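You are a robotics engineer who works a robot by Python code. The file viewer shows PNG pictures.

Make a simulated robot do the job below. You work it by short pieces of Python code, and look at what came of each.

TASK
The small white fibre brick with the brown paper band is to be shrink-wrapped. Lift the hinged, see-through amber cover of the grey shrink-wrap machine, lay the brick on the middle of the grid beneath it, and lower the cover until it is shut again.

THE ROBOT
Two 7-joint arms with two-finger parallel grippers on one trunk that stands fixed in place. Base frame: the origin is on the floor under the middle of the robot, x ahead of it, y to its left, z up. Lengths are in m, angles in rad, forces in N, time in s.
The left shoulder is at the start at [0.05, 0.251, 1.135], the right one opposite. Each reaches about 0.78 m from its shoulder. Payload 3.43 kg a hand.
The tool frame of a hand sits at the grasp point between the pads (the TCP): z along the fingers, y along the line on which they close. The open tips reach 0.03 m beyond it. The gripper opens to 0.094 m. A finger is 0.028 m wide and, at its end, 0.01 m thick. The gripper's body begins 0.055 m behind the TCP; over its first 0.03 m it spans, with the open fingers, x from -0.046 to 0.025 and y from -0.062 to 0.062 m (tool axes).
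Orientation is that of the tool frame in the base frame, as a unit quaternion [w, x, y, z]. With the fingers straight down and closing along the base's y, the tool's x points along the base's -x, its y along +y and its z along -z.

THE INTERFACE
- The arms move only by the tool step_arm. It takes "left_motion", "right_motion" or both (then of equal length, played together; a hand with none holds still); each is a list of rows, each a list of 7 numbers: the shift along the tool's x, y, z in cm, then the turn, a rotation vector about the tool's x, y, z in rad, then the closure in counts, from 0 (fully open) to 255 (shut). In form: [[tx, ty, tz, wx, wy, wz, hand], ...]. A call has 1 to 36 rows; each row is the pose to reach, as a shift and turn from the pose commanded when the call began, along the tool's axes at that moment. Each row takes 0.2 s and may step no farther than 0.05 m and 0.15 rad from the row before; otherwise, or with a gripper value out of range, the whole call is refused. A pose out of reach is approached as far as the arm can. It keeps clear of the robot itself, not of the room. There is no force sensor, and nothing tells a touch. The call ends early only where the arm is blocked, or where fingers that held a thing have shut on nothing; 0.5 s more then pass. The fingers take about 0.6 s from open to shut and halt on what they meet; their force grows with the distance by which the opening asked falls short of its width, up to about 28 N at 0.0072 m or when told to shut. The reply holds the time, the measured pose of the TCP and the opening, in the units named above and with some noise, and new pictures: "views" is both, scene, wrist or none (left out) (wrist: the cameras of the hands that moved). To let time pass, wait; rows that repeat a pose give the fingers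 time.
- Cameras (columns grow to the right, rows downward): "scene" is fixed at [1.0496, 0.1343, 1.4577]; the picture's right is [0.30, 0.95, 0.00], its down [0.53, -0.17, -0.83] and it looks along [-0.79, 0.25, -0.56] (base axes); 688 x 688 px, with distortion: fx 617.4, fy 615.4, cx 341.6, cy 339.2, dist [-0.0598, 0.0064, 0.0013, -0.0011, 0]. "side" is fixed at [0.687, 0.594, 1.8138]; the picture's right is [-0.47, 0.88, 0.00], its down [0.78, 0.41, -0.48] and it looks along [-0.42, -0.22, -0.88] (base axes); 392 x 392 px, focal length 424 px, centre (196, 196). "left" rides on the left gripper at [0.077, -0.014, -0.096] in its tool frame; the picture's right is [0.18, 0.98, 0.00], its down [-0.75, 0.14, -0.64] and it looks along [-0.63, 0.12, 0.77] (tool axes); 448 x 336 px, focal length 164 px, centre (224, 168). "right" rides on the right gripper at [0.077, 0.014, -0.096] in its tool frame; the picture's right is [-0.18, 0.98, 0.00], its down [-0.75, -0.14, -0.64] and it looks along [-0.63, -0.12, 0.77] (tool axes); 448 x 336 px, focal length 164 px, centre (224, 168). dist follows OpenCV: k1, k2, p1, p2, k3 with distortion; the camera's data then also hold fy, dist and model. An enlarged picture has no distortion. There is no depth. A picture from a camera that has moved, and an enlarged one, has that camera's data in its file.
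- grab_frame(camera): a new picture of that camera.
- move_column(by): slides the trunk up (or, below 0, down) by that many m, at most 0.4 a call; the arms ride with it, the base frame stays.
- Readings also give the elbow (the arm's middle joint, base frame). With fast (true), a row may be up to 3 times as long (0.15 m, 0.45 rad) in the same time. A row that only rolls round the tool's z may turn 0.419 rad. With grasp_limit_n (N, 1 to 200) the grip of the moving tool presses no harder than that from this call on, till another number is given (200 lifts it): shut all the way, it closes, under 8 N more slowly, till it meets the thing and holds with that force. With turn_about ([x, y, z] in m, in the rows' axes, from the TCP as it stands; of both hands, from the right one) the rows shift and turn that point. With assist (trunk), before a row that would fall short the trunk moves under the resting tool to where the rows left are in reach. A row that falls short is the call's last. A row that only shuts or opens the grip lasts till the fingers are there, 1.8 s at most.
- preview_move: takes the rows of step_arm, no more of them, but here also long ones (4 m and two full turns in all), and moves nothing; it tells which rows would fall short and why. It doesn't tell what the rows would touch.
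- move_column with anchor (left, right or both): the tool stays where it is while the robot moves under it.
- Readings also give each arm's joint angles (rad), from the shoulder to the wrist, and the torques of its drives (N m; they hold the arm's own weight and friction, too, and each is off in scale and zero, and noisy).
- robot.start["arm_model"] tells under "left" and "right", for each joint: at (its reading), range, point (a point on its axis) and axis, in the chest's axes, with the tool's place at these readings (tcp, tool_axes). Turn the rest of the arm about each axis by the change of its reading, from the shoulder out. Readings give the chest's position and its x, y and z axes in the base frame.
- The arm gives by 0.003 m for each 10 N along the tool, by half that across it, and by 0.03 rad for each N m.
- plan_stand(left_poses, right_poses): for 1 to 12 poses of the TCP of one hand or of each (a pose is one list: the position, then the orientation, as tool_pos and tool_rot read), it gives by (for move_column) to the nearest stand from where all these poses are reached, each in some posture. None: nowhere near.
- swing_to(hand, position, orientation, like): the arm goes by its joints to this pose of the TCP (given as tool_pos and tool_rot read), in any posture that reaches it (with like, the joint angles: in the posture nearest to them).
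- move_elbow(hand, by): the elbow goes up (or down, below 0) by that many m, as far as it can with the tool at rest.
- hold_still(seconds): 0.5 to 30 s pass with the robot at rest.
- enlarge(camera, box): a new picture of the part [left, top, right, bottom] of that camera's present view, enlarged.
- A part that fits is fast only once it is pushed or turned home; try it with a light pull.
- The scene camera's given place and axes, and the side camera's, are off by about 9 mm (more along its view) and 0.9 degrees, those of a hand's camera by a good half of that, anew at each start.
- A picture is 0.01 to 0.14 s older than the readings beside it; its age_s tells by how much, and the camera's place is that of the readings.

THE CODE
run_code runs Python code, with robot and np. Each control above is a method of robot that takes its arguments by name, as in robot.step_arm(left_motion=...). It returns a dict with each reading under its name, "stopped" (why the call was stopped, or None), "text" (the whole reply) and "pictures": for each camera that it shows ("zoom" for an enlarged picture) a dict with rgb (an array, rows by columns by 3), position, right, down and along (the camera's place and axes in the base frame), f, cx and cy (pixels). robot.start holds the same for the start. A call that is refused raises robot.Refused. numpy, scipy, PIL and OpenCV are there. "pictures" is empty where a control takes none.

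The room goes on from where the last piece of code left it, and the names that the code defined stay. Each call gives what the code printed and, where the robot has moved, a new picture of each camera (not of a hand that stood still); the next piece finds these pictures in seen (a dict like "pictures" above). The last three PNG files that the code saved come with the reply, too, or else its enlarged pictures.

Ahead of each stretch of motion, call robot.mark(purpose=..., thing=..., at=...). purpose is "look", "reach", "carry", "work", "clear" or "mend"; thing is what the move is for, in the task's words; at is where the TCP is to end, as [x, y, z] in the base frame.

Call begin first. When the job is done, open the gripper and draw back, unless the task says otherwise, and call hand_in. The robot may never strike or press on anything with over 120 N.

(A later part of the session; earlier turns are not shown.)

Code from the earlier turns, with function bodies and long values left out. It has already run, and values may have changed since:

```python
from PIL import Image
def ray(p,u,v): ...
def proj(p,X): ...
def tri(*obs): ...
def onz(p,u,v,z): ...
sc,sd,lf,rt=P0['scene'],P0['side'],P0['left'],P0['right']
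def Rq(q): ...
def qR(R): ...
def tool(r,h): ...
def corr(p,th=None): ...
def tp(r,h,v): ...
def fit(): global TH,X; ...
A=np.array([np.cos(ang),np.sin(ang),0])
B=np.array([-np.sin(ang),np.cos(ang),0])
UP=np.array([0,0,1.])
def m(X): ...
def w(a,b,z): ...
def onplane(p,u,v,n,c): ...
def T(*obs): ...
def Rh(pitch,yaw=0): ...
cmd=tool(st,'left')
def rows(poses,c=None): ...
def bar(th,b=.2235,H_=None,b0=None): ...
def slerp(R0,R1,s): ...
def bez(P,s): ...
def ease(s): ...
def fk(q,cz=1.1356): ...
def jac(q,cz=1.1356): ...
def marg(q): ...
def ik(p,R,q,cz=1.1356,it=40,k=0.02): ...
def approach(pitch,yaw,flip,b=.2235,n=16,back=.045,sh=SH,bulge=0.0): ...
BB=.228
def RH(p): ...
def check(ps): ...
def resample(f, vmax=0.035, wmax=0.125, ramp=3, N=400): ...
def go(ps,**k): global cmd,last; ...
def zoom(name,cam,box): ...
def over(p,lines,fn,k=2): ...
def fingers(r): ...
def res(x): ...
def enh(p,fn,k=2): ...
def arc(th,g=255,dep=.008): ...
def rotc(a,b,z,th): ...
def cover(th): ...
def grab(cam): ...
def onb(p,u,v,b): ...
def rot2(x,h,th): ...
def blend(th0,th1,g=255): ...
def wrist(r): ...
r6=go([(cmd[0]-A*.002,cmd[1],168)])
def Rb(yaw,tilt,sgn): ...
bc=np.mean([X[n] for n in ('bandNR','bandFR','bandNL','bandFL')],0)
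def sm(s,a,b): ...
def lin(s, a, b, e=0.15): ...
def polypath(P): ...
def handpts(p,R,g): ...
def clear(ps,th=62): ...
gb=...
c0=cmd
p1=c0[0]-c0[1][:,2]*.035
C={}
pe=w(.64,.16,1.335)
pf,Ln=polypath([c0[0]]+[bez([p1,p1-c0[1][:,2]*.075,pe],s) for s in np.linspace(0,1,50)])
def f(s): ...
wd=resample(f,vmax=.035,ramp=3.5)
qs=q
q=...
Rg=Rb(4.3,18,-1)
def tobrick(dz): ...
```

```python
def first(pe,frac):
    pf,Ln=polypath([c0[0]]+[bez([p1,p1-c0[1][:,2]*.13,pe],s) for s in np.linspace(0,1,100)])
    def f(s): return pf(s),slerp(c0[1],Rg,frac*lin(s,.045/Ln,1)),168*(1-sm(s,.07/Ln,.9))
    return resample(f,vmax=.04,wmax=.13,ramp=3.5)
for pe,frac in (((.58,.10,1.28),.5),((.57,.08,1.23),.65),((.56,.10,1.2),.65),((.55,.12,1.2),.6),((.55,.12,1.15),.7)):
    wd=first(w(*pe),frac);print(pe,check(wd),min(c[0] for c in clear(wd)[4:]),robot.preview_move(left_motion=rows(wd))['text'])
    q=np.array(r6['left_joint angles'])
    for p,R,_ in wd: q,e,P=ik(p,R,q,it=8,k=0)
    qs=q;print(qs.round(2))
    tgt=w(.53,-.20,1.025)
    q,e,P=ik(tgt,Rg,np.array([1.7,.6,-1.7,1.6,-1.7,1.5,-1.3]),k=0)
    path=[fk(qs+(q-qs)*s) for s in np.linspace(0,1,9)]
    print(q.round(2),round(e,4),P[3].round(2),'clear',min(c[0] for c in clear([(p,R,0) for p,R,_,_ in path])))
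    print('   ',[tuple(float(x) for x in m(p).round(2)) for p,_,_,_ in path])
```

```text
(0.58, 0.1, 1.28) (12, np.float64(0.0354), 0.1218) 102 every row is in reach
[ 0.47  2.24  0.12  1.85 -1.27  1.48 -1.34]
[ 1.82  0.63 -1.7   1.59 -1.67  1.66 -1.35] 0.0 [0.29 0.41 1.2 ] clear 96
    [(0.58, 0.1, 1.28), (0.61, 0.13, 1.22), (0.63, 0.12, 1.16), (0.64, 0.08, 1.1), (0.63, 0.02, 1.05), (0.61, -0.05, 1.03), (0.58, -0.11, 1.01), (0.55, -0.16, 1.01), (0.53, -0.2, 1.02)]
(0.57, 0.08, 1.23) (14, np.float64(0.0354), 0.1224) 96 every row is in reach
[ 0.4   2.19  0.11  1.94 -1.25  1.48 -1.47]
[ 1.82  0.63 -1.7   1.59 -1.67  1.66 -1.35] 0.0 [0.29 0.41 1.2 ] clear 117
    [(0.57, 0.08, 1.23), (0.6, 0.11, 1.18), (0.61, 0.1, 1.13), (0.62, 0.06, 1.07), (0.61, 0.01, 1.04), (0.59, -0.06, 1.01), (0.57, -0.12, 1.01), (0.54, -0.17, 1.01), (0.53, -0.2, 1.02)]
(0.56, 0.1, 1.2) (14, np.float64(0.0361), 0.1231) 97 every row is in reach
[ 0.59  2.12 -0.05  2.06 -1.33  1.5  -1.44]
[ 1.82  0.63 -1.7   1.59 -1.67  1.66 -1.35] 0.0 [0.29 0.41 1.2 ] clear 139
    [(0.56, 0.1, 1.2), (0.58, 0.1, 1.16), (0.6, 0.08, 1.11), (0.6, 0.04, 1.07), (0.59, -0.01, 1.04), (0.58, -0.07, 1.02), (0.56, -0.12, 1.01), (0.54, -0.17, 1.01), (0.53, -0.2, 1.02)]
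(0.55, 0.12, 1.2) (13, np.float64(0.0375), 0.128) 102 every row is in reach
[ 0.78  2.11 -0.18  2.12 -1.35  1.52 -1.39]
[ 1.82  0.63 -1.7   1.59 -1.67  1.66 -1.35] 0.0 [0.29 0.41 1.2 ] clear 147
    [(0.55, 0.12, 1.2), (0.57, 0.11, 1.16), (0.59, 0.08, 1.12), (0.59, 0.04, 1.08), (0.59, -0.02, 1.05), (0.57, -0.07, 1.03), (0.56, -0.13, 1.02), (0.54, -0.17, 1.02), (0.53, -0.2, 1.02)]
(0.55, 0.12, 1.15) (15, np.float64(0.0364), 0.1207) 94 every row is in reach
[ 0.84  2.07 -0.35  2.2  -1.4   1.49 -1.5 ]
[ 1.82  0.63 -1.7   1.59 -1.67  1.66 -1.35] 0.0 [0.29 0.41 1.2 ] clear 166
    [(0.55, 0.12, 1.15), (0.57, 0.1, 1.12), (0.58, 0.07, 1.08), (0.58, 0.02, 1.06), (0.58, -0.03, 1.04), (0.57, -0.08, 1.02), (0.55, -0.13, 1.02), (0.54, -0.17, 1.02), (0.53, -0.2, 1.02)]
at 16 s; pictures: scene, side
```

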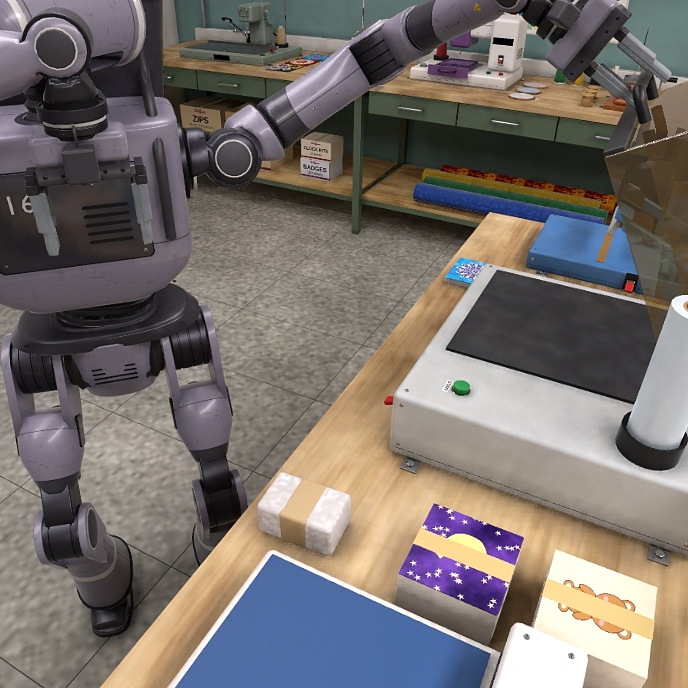

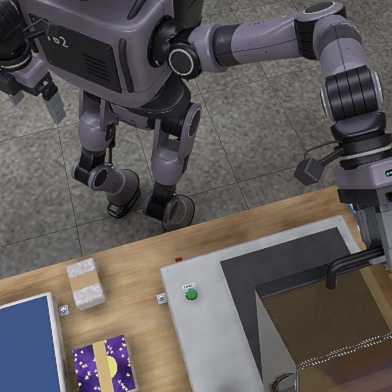

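```python
wd=first(w(.565,.115,1.205),.62);print(check(wd),robot.preview_move(left_motion=rows(wd))['text'])
robot.mark(purpose='reach',thing='white fibre brick',at=[float(x) for x in gb])
r7=go(wd,views='none')
qs=np.array(r7['left_joint angles']);tgt=w(.53,-.205,1.025)
q,e,P=ik(tgt,Rg,np.array([1.7,.6,-1.7,1.6,-1.7,1.5,-1.3]),k=0)
path=[fk(qs+(q-qs)*s) for s in np.linspace(0,1,13)]
cl=min(c[0] for c in clear([(p,R,0) for p,R,_,_ in path]));zl=min(handpts(p,R,0)[:,2].min() for p,R,_,_ in path);print(cl,zl)
if not r7['stopped'] and cl>80 and zl>.96:
    r8=robot.swing_to(hand='left',position=[float(x) for x in tgt],orientation=qR(Rg),like=[float(x) for x in q]);print(r8['text']);last=r8
    cmd=(tgt,Rg);print(m(tool(r8,'left')[0]-tgt))
```

```text
(14, np.float64(0.0351), 0.1181) every row is in reach
clock: 19.3
left_tool_pos: [0.3186, 0.4782, 1.2036]
left_tool_rot: [0.286, -0.612, 0.737, -0.038]
left_finger_gap: 0.0938
left_joint angles: [0.684, 2.098, -0.112, 2.059, -1.351, 1.518, -1.433]
left_joint torques: [2.82, 6.75, 4.43, -2.85, -0.31, -0.32, -0.04]
left_elbow: [-0.0282, 0.5118, 1.2645]
right_tool_pos: [0.3357, 0.0556, 1.1684]
right_tool_rot: [0.0, -0.001, 1.0, 0.001]
right_finger_gap: 0.0938
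right_joint angles: [2.053, -0.037, -1.351, 1.393, -1.117, 1.827, -1.599]
right_joint torques: [10.55, 2.0, 4.93, -1.99, 0.05, -0.06, -0.15]
right_elbow: [0.3108, -0.2202, 1.2769]
left joints allow a turn about the tool's z of: [1.571, -4.538]
trunk travel left (down, up): [-0.351, 0.081]
chest position: [-0.0004, -0.0003, 1.1352]
chest axes: [[1.0, 0.0, -0.0001], [0.0, 1.0, 0.0], [0.0001, 0.0, 1.0]]
at [0.5634 0.1129 1.2036] err [-0.0016 -0.0021 -0.0014] [-0.0001  0.0039 -0.0033] stopped None
137 0.9770427061477458
clock: 22.7
left_tool_pos: [0.5205, 0.2291, 1.025]
left_tool_rot: [0.142, -0.414, 0.897, 0.064]
left_finger_gap: 0.0938
left_joint angles: [1.81, 0.618, -1.684, 1.573, -1.681, 1.667, -1.353]
left_joint torques: [13.92, -1.04, 5.52, -0.98, -0.33, 0.12, -0.02]
left_elbow: [0.2995, 0.4068, 1.1954]
right_tool_pos: [0.3355, 0.0557, 1.1685]
right_tool_rot: [0.0, -0.001, 1.0, 0.001]
right_finger_gap: 0.0938
right_joint angles: [2.054, -0.037, -1.356, 1.395, -1.114, 1.824, -1.6]
right_joint torques: [10.01, 2.62, 5.12, -1.83, 0.06, -0.07, -0.12]
right_elbow: [0.3111, -0.2208, 1.2763]
trunk travel left (down, up): [-0.351, 0.081]
chest position: [-0.0004, -0.0003, 1.1356]
chest axes: [[1.0, -0.0001, 0.0001], [0.0001, 1.0, 0.0], [-0.0001, 0.0, 1.0]]
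[ 0.     -0.0011  0.    ]
at 23 s; pictures: scene, left, side
```

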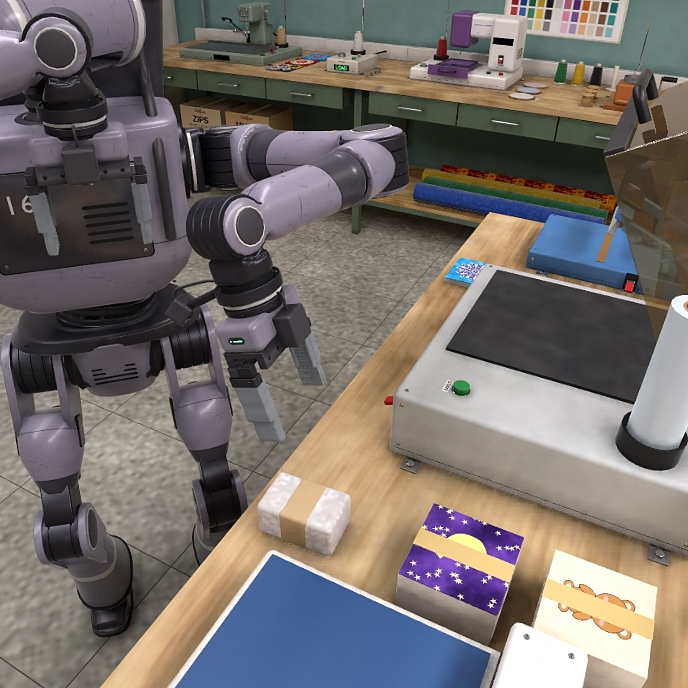

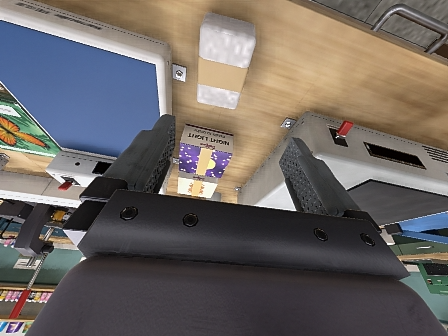

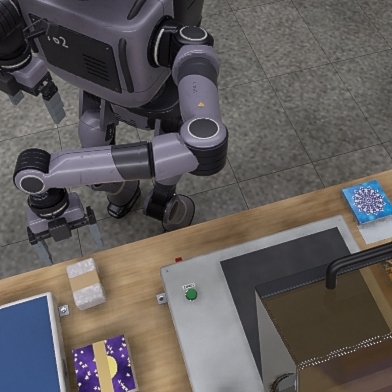

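```python
zoom('L13','left',[150,0,310,120]);zoom('C11','scene',[430,230,688,488]);zoom('S10','side',[200,200,392,392])
over(L13,[([X[n] for n in ('bandNR','bandFR','bandFL','bandNL','bandNR')],(255,0,0))],'a.png',2)
pl=[([w(a,b,.934) for a,b in ((.625,.08),(.625,.361),(.925,.361),(.925,.08),(.625,.08))],(255,0,0))]
over(C11,pl,'b.png',2);over(S10,pl,'c.png',2)
```

```text
at 23 s; pictures: a.png, b.png, c.png
```

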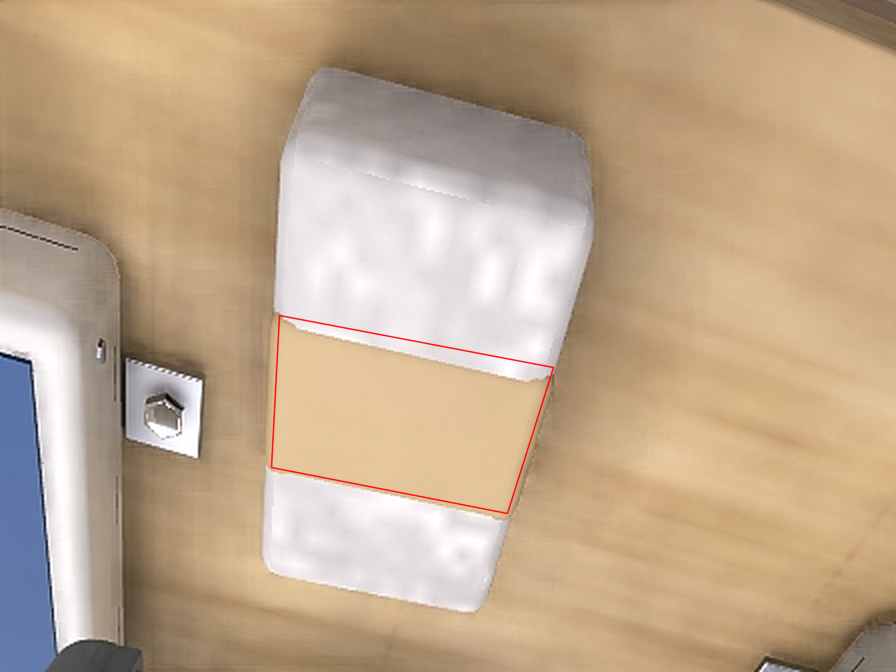

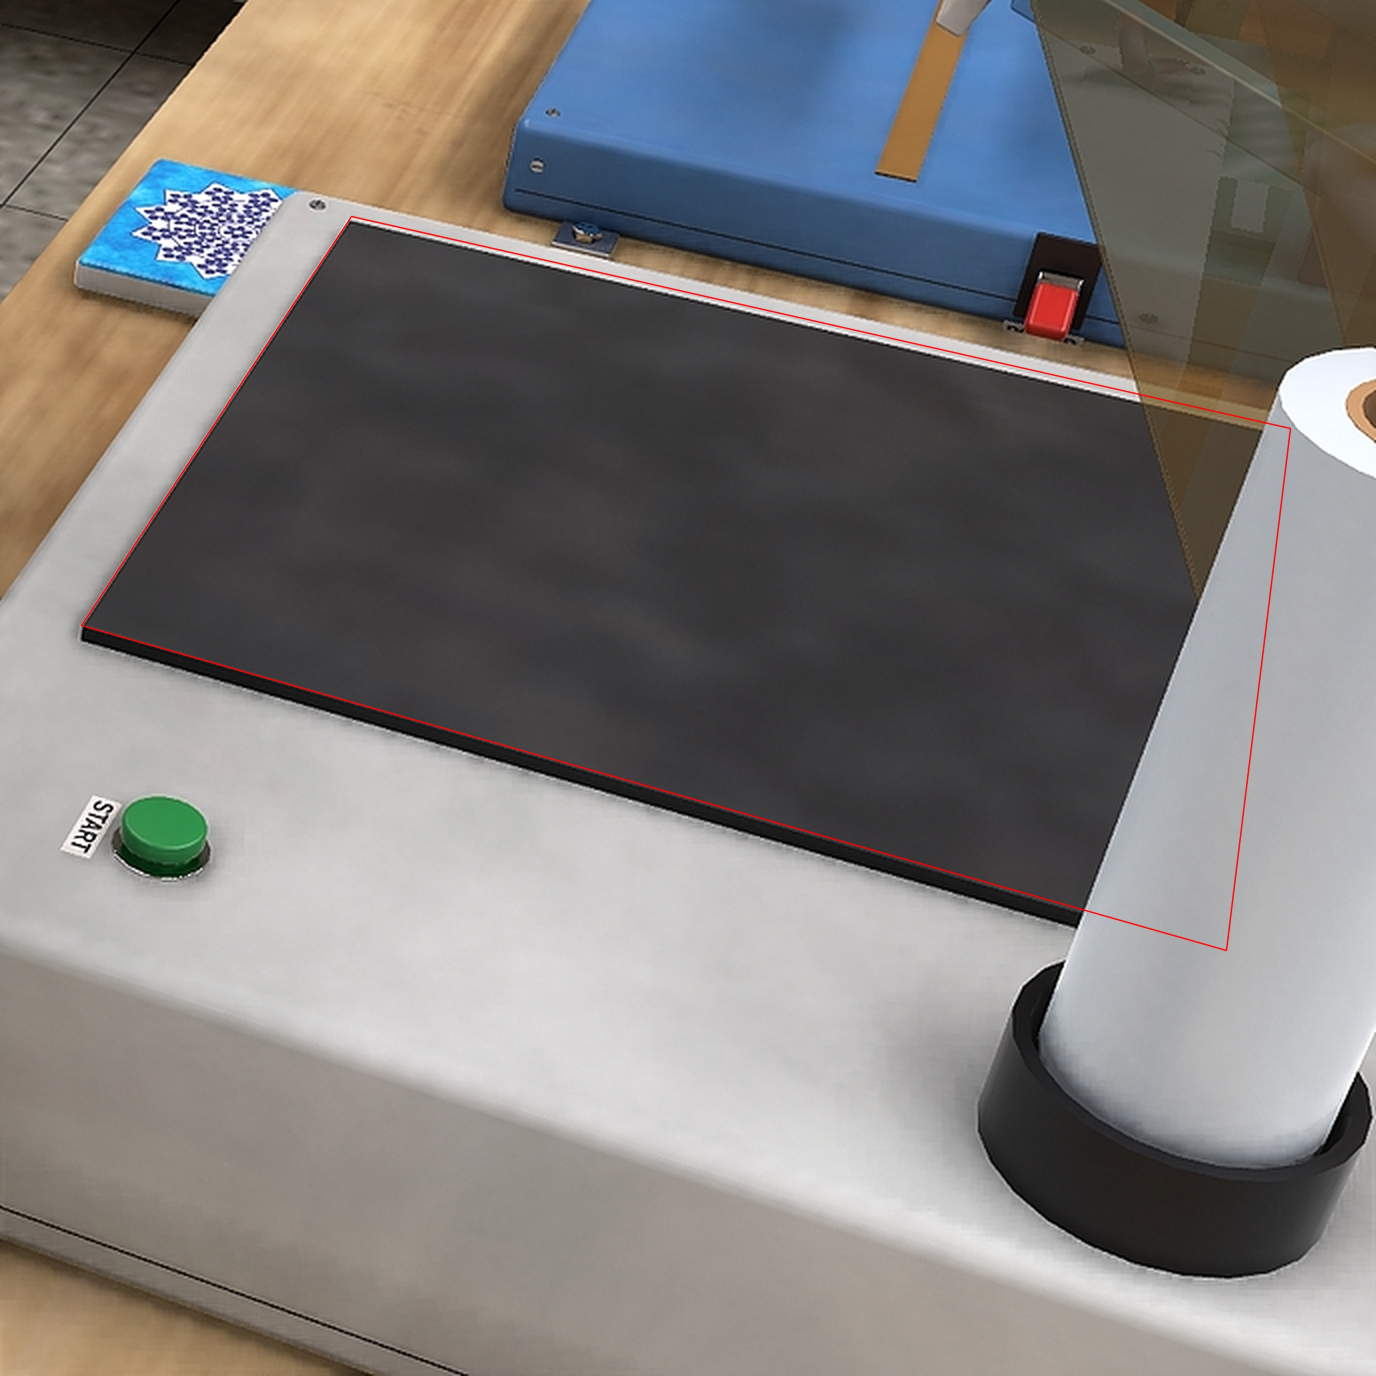

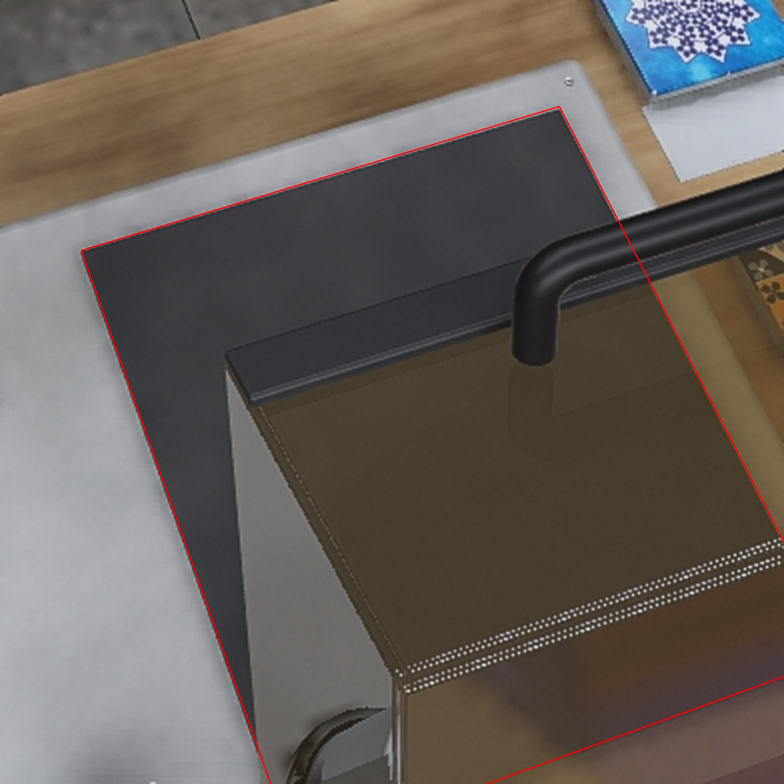

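```python
print(m(onz(corr(S6),392,269,.933)),m(onz(corr(S6),48,392,.933)))
print('bolt',T((L13,82,210),(S2,73,339)),'plate corner',T((L13,102,189),(S2,92,311)),T((L13,99.5,229),(S2,100,361)))
c0=cmd
pf,Ln=polypath([bez([c0[0],gb-Rg[:,2]*.1+A*.008,gb],s) for s in np.linspace(0,1,100)])
ps=resample(lambda s:(pf(s),Rg,0),vmax=.028,ramp=4)+[(gb,Rg,255)]
Rp=Rb(0,18,-1);gp=w(.775-.005,.220,.862+.933-.821)
pv=robot.preview_move(left_motion=rows(ps+[(gb+UP*.16,Rg,255),(w(.62,0,1.05),Rp,255),(gp+UP*.04,Rp,255),(gp,Rp,255)]));print(check(ps),pv['text'])
if 'every row' in pv['text']:
    r9=go(ps,grasp_limit_n=15)
    zoom('C12','scene',[235,425,385,575]);Image.fromarray(C12['rgb']).save('a.png')
```

```text
[0.9271 0.3292 0.933 ] [0.9267 0.1801 0.933 ]
bolt (array([ 0.5959, -0.2821,  0.8304]), [0.1, 0.1]) plate corner (array([ 0.5843, -0.2729,  0.8246]), [0.3, 0.3]) (array([ 0.6075, -0.2729,  0.8255]), [0.4, 0.4])
(11, np.float64(0.0267), 0.0) every row is in reach
clock: 29.2
left_tool_pos: [0.5447, 0.2354, 0.8613]
left_tool_rot: [0.142, -0.414, 0.897, 0.066]
left_finger_gap: 0.0001
left_joint angles: [1.517, 0.553, -1.801, 1.419, -1.892, 1.372, -1.335]
left_joint torques: [15.34, 0.18, 5.49, 0.1, -0.23, 0.08, -0.05]
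left_elbow: [0.3145, 0.3885, 1.118]
right_tool_pos: [0.3356, 0.0557, 1.1684]
right_tool_rot: [0.0, -0.001, 1.0, 0.001]
right_finger_gap: 0.0938
right_joint angles: [2.054, -0.037, -1.356, 1.395, -1.114, 1.824, -1.6]
right_joint torques: [10.14, 2.04, 5.14, -2.22, 0.06, -0.11, -0.06]
right_elbow: [0.3111, -0.2208, 1.2763]
left joints allow a turn about the tool's z of: [1.571, -4.887]
trunk travel left (down, up): [-0.351, 0.081]
chest position: [-0.0003, -0.0003, 1.1356]
chest axes: [[1.0, 0.0, 0.0], [0.0, 1.0, 0.0], [0.0, 0.0, 1.0]]
at [ 0.5516 -0.2187  0.8613] err [ 0.0002 -0.0002 -0.0007] [-0.0022 -0.0002 -0.004 ] stopped None
at 29 s; pictures: scene, left, side, a.png
```

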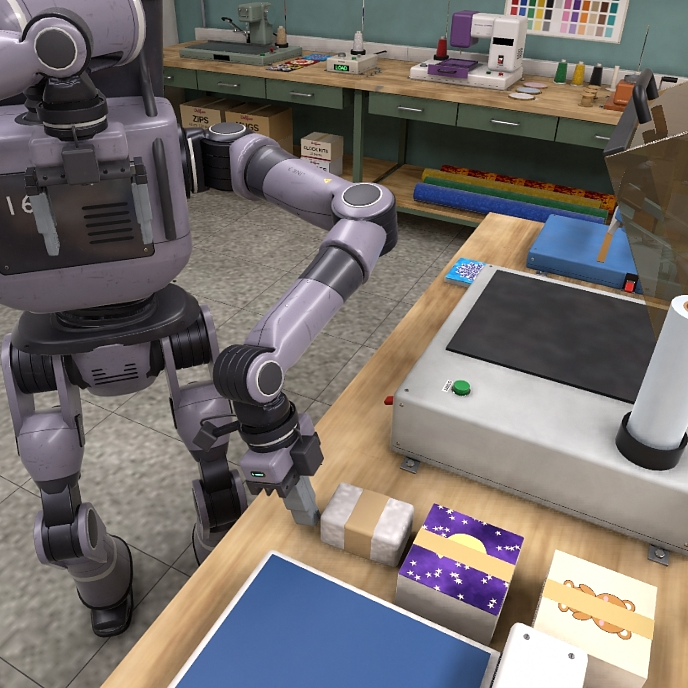

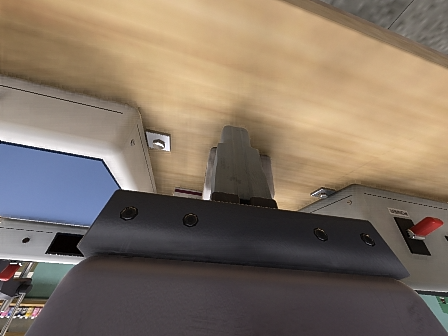

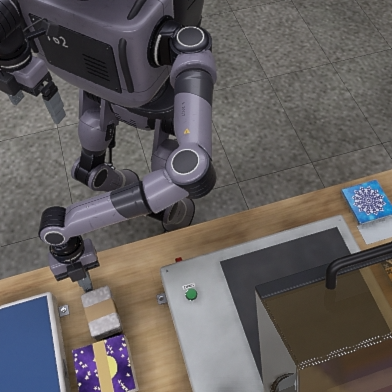

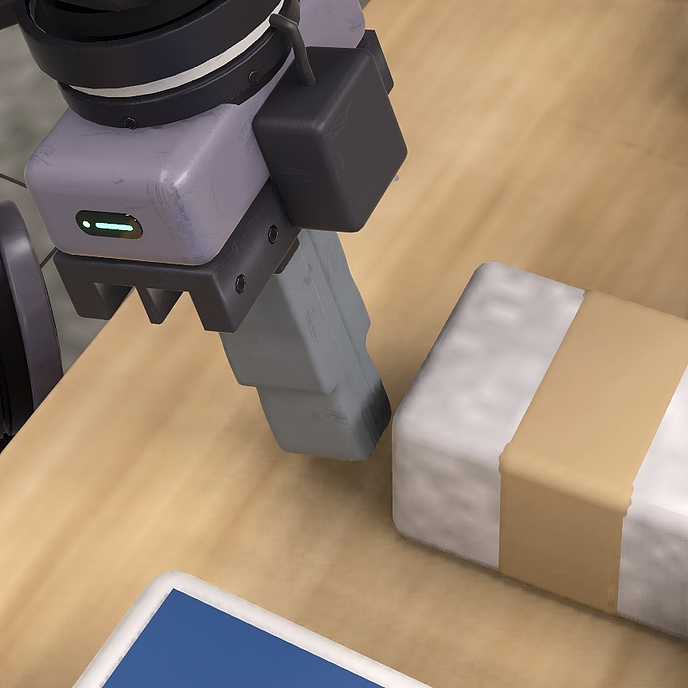

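```python
zoom('C13','scene',[300,460,440,600]);zoom('S11','side',[62,272,142,352]);sc9=grab('scene')
Image.fromarray(C13['rgb']).save('a.png');Image.fromarray(S11['rgb']).resize((784,784),Image.LANCZOS).save('b.png')
d=np.abs(sc9['rgb'].astype(int)-sc['rgb'].astype(int)).clip(0,85)*3
Image.fromarray(d.astype(np.uint8)).save('c.png')
```

```text
at 29 s; pictures: a.png, b.png, c.png
```

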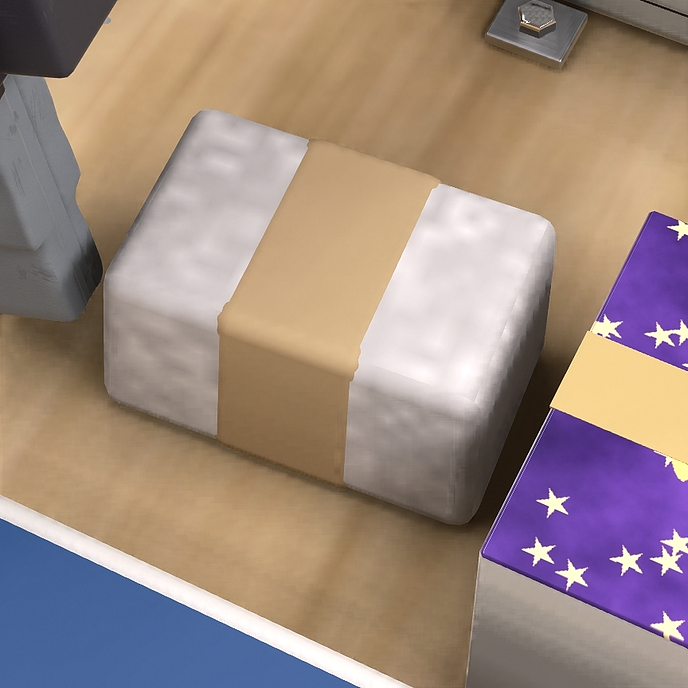

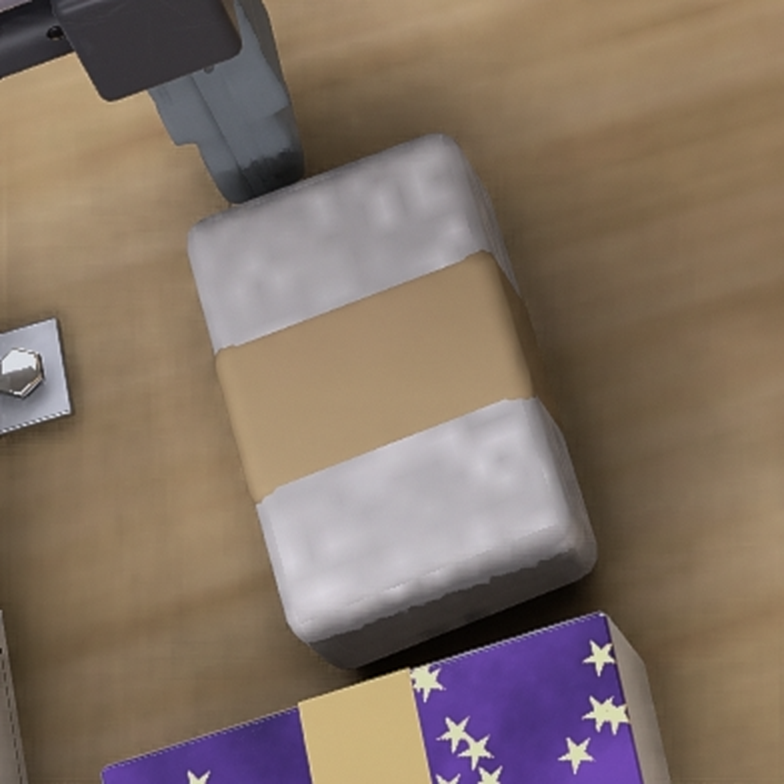

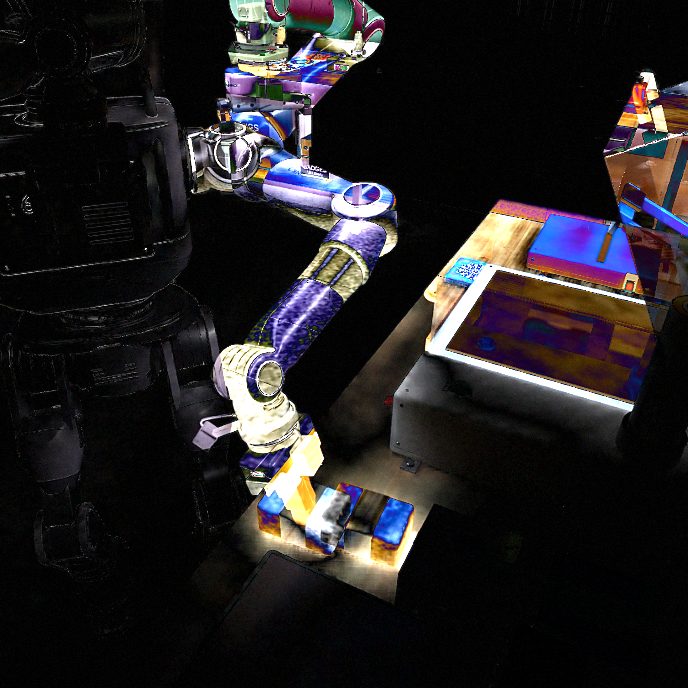

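```python
nb={'NR':T((C13,222,303),(S11,109,175.5)),'FR':T((C13,358,357),(S11,128,251)),'NL':T((C13,310,140),(S11,243,125.5)),'FL':T((C13,440,184),(S11,262,199))}
for k,v in nb.items(): print(k,v)
cb=np.mean([v[0] for v in nb.values()],0);d1=nb['NL'][0]+nb['FL'][0]-nb['NR'][0]-nb['FR'][0];d2=nb['FR'][0]+nb['FL'][0]-nb['NR'][0]-nb['NL'][0]
print(cb,cb-m(bc),np.degrees(np.arctan2(-d1[0],d1[1])),np.degrees(np.arctan2(d2[1],d2[0])))
for p,e,z in ((S11,((95,125),(143,305)),.867),(C13,((215,109),(540,214)),.867),(C13,((120,407),(450,521)),.823)):
    d=m(onz(corr(p),*e[1],z)-onz(corr(p),*e[0],z));print(np.degrees(np.arctan2(d[1],d[0])))
print('finger front',m(tp(r9,'left',[-.014,0,.03])))
```

```text
NR (array([ 0.6179, -0.2294,  0.8728]), [0.1, 0.1])
FR (array([ 0.6532, -0.2276,  0.8717]), [0.1, 0.1])
NL (array([ 0.612 , -0.1679,  0.8666]), [0.0, 0.0])
FL (array([ 0.6478, -0.1666,  0.8678]), [0.3, 0.3])
[ 0.6327 -0.1979  0.8697] [0.0762 0.0207 0.0008] 5.289284284866263 2.527540935162589
3.990748325274097
4.628918567697781
5.532078854214357
finger front [ 0.5741 -0.2169  0.8371]
at 29 s; pictures: none, as the robot has not moved
```

```python
gb2=w(cb[0]-.005,cb[1]-.0004,.862)
robot.mark(purpose='mend',thing='white fibre brick',at=[float(x) for x in gb2])
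dv=gb2-gb;side_=Rg[:,1]*(dv@Rg[:,1])
r10=go([(gb+(side_+UP*.003)*s,Rg,0) for s in (.2,.55,.85,1)],views='none')
if r10['left_finger_gap']>.09:
    c0=cmd
    ps=resample(lambda s:(c0[0]+(gb2-c0[0])*s+UP*.003*np.sin(np.pi*s),Rg,0),vmax=.02,ramp=3)
    pv=robot.preview_move(left_motion=rows(ps));print(check(ps),pv['text'])
    if 'every row' in pv['text']: r11=go(ps)
```

```text
clock: 30.4
left_tool_pos: [0.5346, 0.2446, 0.8647]
left_tool_rot: [0.142, -0.413, 0.897, 0.065]
left_finger_gap: 0.0938
left_joint angles: [1.527, 0.609, -1.803, 1.492, -1.899, 1.377, -1.319]
left_joint torques: [15.31, 0.27, 5.61, 0.06, -0.19, 0.12, -0.01]
left_elbow: [0.3032, 0.4061, 1.119]
right_tool_pos: [0.3355, 0.0557, 1.1685]
right_tool_rot: [0.0, -0.001, 1.0, 0.001]
right_finger_gap: 0.0938
right_joint angles: [2.054, -0.035, -1.356, 1.395, -1.114, 1.824, -1.6]
right_joint torques: [10.35, 2.02, 5.02, -2.13, 0.09, 0.03, -0.1]
right_elbow: [0.3111, -0.2208, 1.2763]
left joints allow a turn about the tool's z of: [1.745, -4.887]
trunk travel left (down, up): [-0.351, 0.081]
chest position: [-0.0004, -0.0002, 1.1356]
chest axes: [[1.0, 0.0, 0.0001], [0.0, 1.0, -0.0001], [-0.0001, 0.0001, 1.0]]
at [ 0.551  -0.2051  0.8647] err [ 0.0006 -0.001  -0.0003] [-0.0001  0.0005 -0.0025] stopped None
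(7, np.float64(0.0185), 0.0) every row is in reach
clock: 32.0
left_tool_pos: [0.5839, 0.3029, 0.8618]
left_tool_rot: [0.14, -0.412, 0.898, 0.065]
left_finger_gap: 0.0938
left_joint angles: [1.504, 0.6, -1.784, 1.211, -1.855, 1.299, -1.585]
left_joint torques: [15.66, 0.79, 5.23, 0.06, -0.28, -0.07, 0.03]
left_elbow: [0.3016, 0.4026, 1.1129]
right_tool_pos: [0.3357, 0.0557, 1.1684]
right_tool_rot: [0.0, -0.001, 1.0, 0.001]
right_finger_gap: 0.0938
right_joint angles: [2.054, -0.035, -1.356, 1.395, -1.114, 1.824, -1.6]
right_joint torques: [10.48, 1.94, 5.35, -2.05, 0.12, -0.04, -0.12]
right_elbow: [0.3111, -0.2208, 1.2763]
left joints allow a turn about the tool's z of: [1.396, -4.712]
trunk travel left (down, up): [-0.351, 0.081]
chest position: [-0.0003, -0.0003, 1.1356]
chest axes: [[1.0, 0.0, -0.0001], [0.0, 1.0, 0.0], [0.0001, 0.0, 1.0]]
at [ 0.6271 -0.1987  0.8618] err [-0.0006 -0.0004 -0.0002] [-0.0013  0.0042  0.0004] stopped None
at 32 s; pictures: scene, left, side
```

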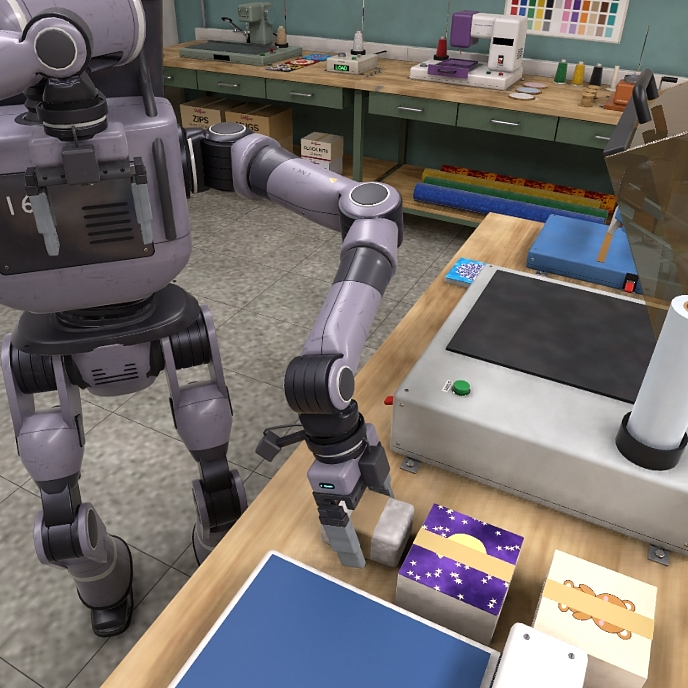

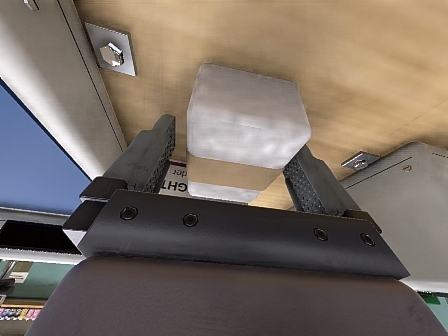

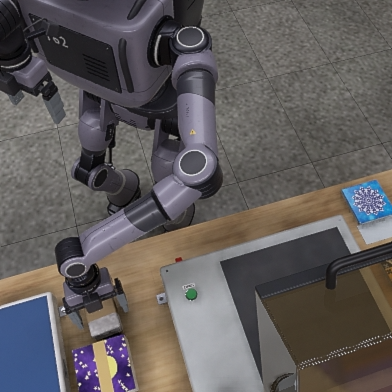

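```python
r12=go([(gb2,Rg,112)],grasp_limit_n=12)
zoom('C14','scene',[300,460,440,600]);Image.fromarray(C14['rgb']).save('a.png')
```

```text
clock: 34.5
left_tool_pos: [0.5844, 0.3031, 0.8626]
left_tool_rot: [0.141, -0.412, 0.898, 0.064]
left_finger_gap: 0.0613
left_joint angles: [1.506, 0.599, -1.784, 1.208, -1.855, 1.3, -1.585]
left_joint torques: [14.72, 0.81, 4.57, 0.2, -0.09, -0.05, -0.01]
left_elbow: [0.3016, 0.4026, 1.1129]
right_tool_pos: [0.3354, 0.0556, 1.1685]
right_tool_rot: [0.0, -0.001, 1.0, 0.001]
right_finger_gap: 0.0938
right_joint angles: [2.054, -0.037, -1.356, 1.395, -1.114, 1.824, -1.6]
right_joint torques: [10.31, 2.28, 4.82, -1.92, 0.18, -0.02, -0.09]
right_elbow: [0.3111, -0.2208, 1.2763]
left joints allow a turn about the tool's z of: [1.396, -4.712]
trunk travel left (down, up): [-0.351, 0.081]
chest position: [-0.0005, -0.0004, 1.1356]
chest axes: [[1.0, 0.0, 0.0002], [0.0, 1.0, 0.0001], [-0.0002, -0.0001, 1.0]]
at [ 0.6276 -0.1989  0.8626] err [-0.0001 -0.0006  0.0006] [ 0.0013  0.0032 -0.    ] stopped None
at 34 s; pictures: scene, left, side, a.png
```

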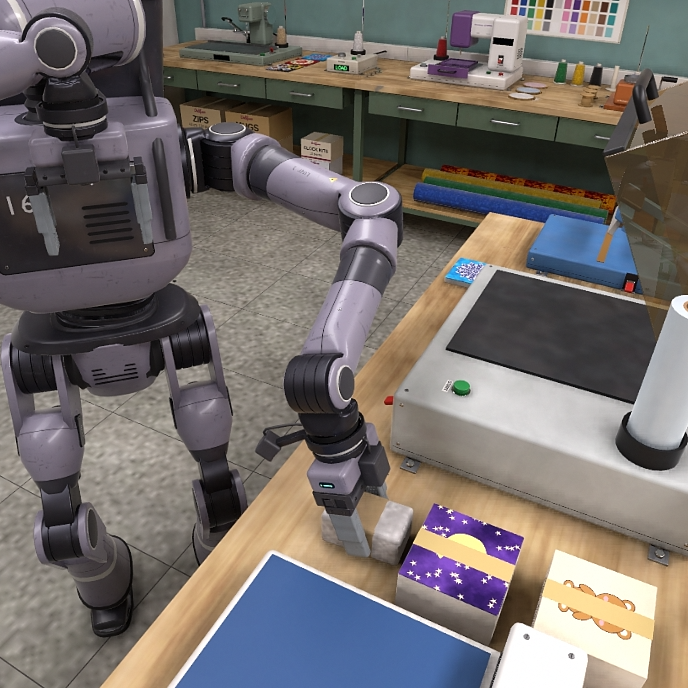

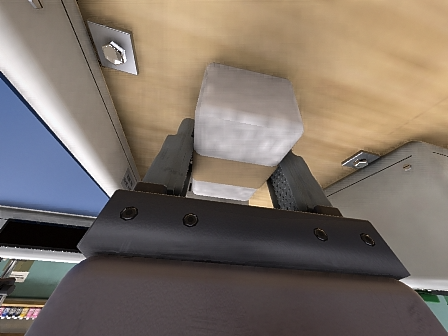

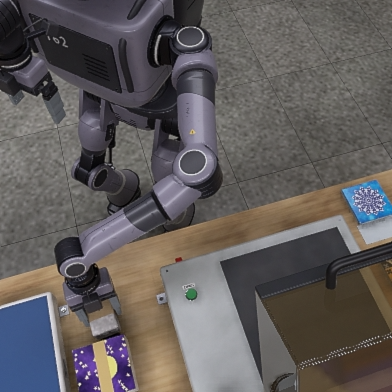

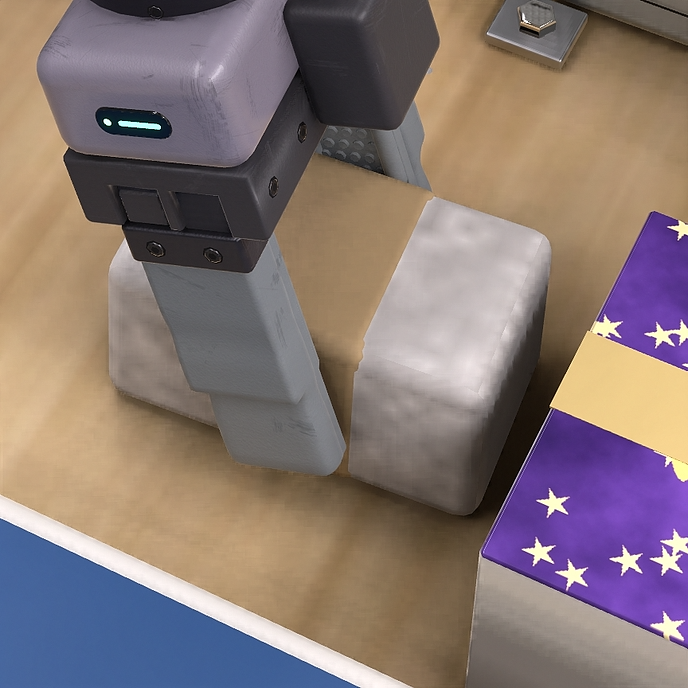

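```python
gp=w(.776-.005,.220,.9735)
P_=[gb2,gb2+UP*.21-A*.01,w(.64,-.12,1.08),w(.76,.2,1.05),gp+UP*.07,gp]
pf,Ln=polypath([bez(P_,s) for s in np.linspace(0,1,300)])
ps=resample(lambda s:(pf(s),slerp(Rg,Rp,sm(s,.15,.85)),112),vmax=.033,ramp=6)
print(np.array([m(p) for p,_,_ in ps]));print(min(c[0] for c in clear(ps)),[c[0] for c in clear(ps)])
pv=robot.preview_move(left_motion=rows(ps));print(check(ps),pv['text'])
```

```text
[[ 0.6275 -0.1983  0.8651]
 [ 0.6272 -0.1982  0.8735]
 [ 0.6267 -0.1978  0.8871]
 [ 0.6261 -0.1965  0.9059]
 [ 0.626  -0.1933  0.9298]
 [ 0.627  -0.1861  0.9582]
 [ 0.6301 -0.1726  0.9863]
 [ 0.6358 -0.1525  1.0097]
 [ 0.6436 -0.1274  1.0268]
 [ 0.6528 -0.0997  1.0383]
 [ 0.6626 -0.0708  1.0458]
 [ 0.6729 -0.0415  1.0504]
 [ 0.6834 -0.012   1.0528]
 [ 0.694   0.0176  1.0536]
 [ 0.7048  0.0471  1.053 ]
 [ 0.7157  0.0766  1.0512]
 [ 0.7266  0.1059  1.0481]
 [ 0.7376  0.135   1.0435]
 [ 0.7485  0.1636  1.0369]
 [ 0.7586  0.1894  1.0273]
 [ 0.766   0.2081  1.0142]
 [ 0.7698  0.2173  0.9984]
 [ 0.7708  0.2196  0.985 ]
 [ 0.771   0.22    0.9766]
 [ 0.771   0.22    0.9735]]
45 [323, 321, 316, 309, 299, 284, 263, 239, 212, 185, 159, 135, 114, 99, 88, 77, 66, 57, 50, 46, 45, 49, 55, 58, 60]
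(25, np.float64(0.0314), 0.0084) every row is in reach
at 34 s; pictures: scene, side
```

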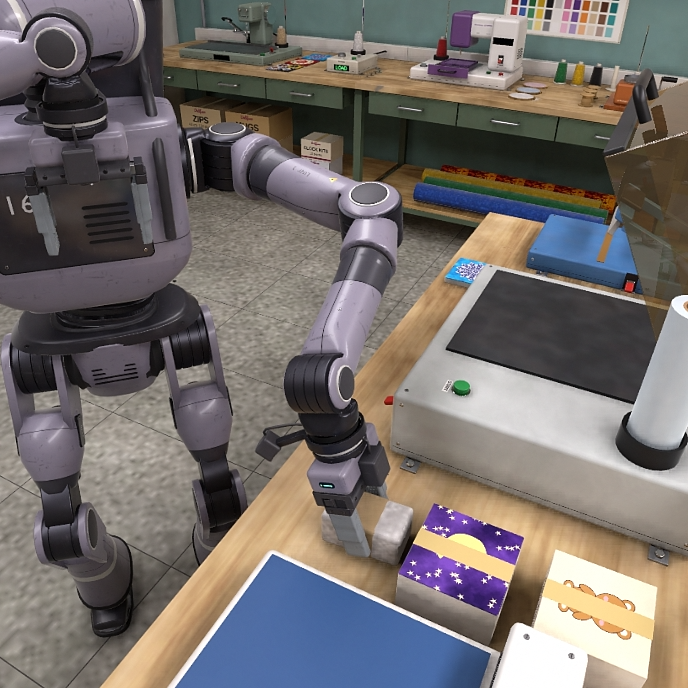

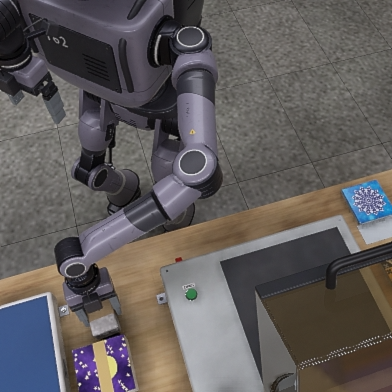

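```python
P_=[gb2,gb2+UP*.21-A*.01,w(.625,-.14,1.05),w(.70,.21,1.015),gp+UP*.05-A*.01,gp]
pf,Ln=polypath([bez(P_,s) for s in np.linspace(0,1,300)])
ps=resample(lambda s:(pf(s),slerp(Rg,Rp,sm(s,.15,.85)),112),vmax=.033,ramp=6)
print(np.array([m(p) for p,_,_ in ps])[5:]);cl=min(c[0] for c in clear(ps));print(cl)
pv=robot.preview_move(left_motion=rows(ps));print(check(ps),pv['text'])
if 'every row' in pv['text'] and cl>45:
    robot.mark(purpose='carry',thing='white fibre brick',at=[float(x) for x in gp])
    r13=go(ps)
    zoom('C15','scene',[490,250,630,390]);Image.fromarray(C15['rgb']).save('a.png')
```

```text
[[ 0.625  -0.186   0.9601]
 [ 0.6266 -0.17    0.9877]
 [ 0.6305 -0.1456  1.0078]
 [ 0.6363 -0.1165  1.0199]
 [ 0.6431 -0.0859  1.0265]
 [ 0.6507 -0.0549  1.0298]
 [ 0.6588 -0.0239  1.031 ]
 [ 0.6675  0.0069  1.0308]
 [ 0.6768  0.0376  1.0295]
 [ 0.6867  0.0681  1.0275]
 [ 0.6974  0.0982  1.0247]
 [ 0.7089  0.1279  1.0213]
 [ 0.7217  0.157   1.0169]
 [ 0.7353  0.1831  1.0113]
 [ 0.7482  0.2028  1.0044]
 [ 0.7598  0.215   0.9953]
 [ 0.7673  0.2194  0.9846]
 [ 0.7703  0.22    0.9766]
 [ 0.771   0.22    0.9735]]
58
(24, np.float64(0.0321), 0.0088) every row is in reach
clock: 39.6
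left_tool_pos: [0.3892, 0.6996, 0.9789]
left_tool_rot: [0.144, -0.377, 0.913, 0.058]
left_finger_gap: 0.055
left_joint angles: [1.737, 1.527, -1.667, 1.197, -1.724, 1.358, -2.679]
left_joint torques: [3.71, -2.14, 3.24, 0.47, 0.15, -0.33, -0.07]
left_elbow: [0.0828, 0.545, 1.1402]
right_tool_pos: [0.3357, 0.0532, 1.1694]
right_tool_rot: [0.001, -0.001, 1.0, 0.001]
right_finger_gap: 0.0938
right_joint angles: [2.054, -0.037, -1.356, 1.393, -1.114, 1.824, -1.6]
right_joint torques: [9.82, 2.3, 4.54, -2.29, 0.16, -0.14, -0.06]
right_elbow: [0.3118, -0.2211, 1.2753]
left joints allow a turn about the tool's z of: [0.175, -5.585]
trunk travel left (down, up): [-0.351, 0.081]
chest position: [0.0005, -0.0008, 1.1352]
chest axes: [[1.0, 0.0, 0.001], [0.0, 1.0, 0.0011], [-0.001, -0.0011, 1.0]]
at [0.7699 0.2195 0.9789] err [-0.0011 -0.0005  0.0054] [0.0033 0.0024 0.0017] stopped None
at 40 s; pictures: scene, left, side, a.png
```

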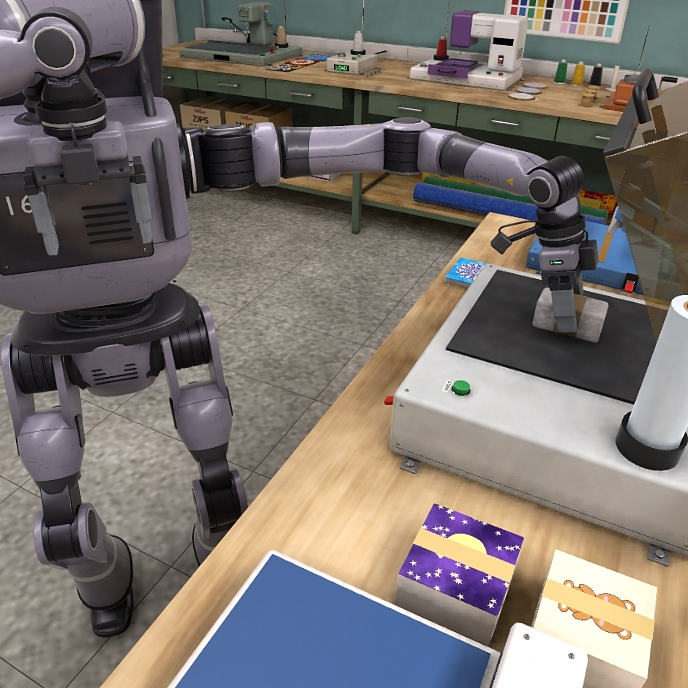

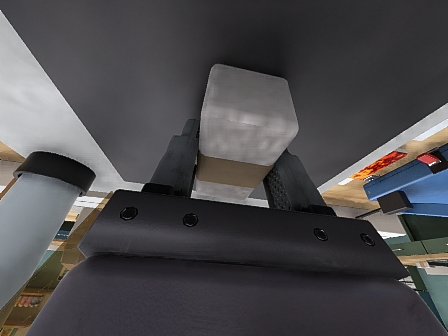

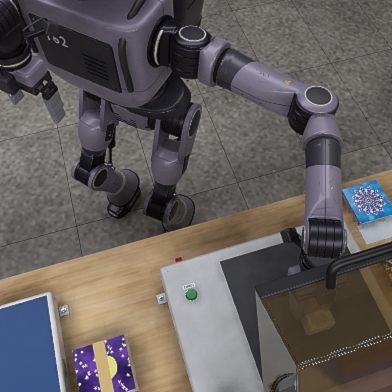

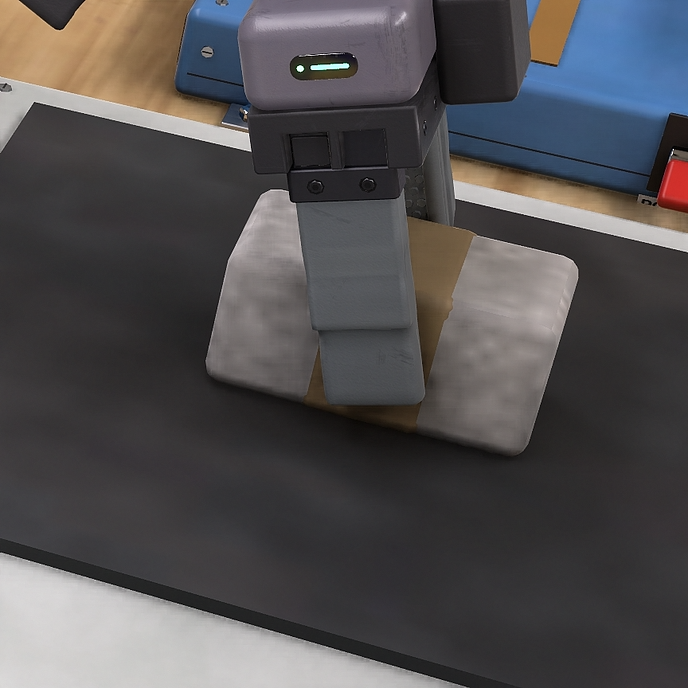

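```python
gu=gp+UP*.005
thn=61.8
gh,Rhh,_=arc(thn)
def tohandle(back=.60):
    pre=gh-Rhh[:,2]*.05
    pf,Ln=polypath([bez([gu,gu+UP*.09-A*.05,w(back,.224,1.13),w(back+.01,BB,1.3),pre-Rhh[:,2]*.08,pre],s) for s in np.linspace(0,1,300)])
    return resample(lambda s:(pf(s),slerp(Rp,Rhh,lin(s,.07/Ln,.97)),20+148*sm(s,.3,.8)),vmax=.036,wmax=.125,ramp=4)
for back in (.6,.64):
    ps=[(gu,Rp,20)]+tohandle(back)
    pv=robot.preview_move(left_motion=rows(ps+[arc(t) for t in (thn,50,40,30,20,10,5,0,-.5)]));print(check(ps),pv['text'],clear(ps))
print(np.array([m(p) for p,_,_ in ps]))
```

```text
(22, np.float64(0.0355), 0.1233) every row is in reach [(57, 109), (58, 107), (59, 103), (62, 102), (68, 103), (88, 108), (92, 122), (91, 134), (89, 126), (89, 119), (97, 116), (101, 117), (93, 123), (88, 114), (87, 103), (89, 93), (93, 84), (91, 75), (77, 61), (61, 43), (49, 30), (44, 25)]
(22, np.float64(0.0348), 0.1222) every row is in reach [(57, 109), (58, 107), (58, 102), (60, 100), (63, 98), (81, 99), (80, 109), (75, 119), (71, 111), (68, 100), (73, 94), (80, 93), (72, 97), (65, 96), (65, 85), (69, 76), (78, 70), (82, 66), (76, 59), (60, 43), (49, 30), (44, 25)]
[[0.771  0.22   0.9785]
 [0.7684 0.22   0.9831]
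 [0.7612 0.2201 0.9952]
 [0.7489 0.2203 1.0144]
 [0.7317 0.2207 1.041 ]
 [0.7139 0.2214 1.0709]
 [0.7028 0.222  1.0921]
 [0.6938 0.2225 1.112 ]
 [0.6861 0.2231 1.1325]
 [0.6795 0.2237 1.1533]
 [0.6743 0.2242 1.1746]
 [0.6705 0.2248 1.1961]
 [0.668  0.2254 1.2178]
 [0.6671 0.2259 1.2396]
 [0.6678 0.2264 1.2615]
 [0.6704 0.2268 1.2832]
 [0.6756 0.2273 1.3044]
 [0.6846 0.2276 1.3243]
 [0.7027 0.2279 1.3412]
 [0.7251 0.228  1.3423]
 [0.7382 0.228  1.3371]
 [0.7428 0.228  1.3345]]
at 40 s; pictures: scene, side
```

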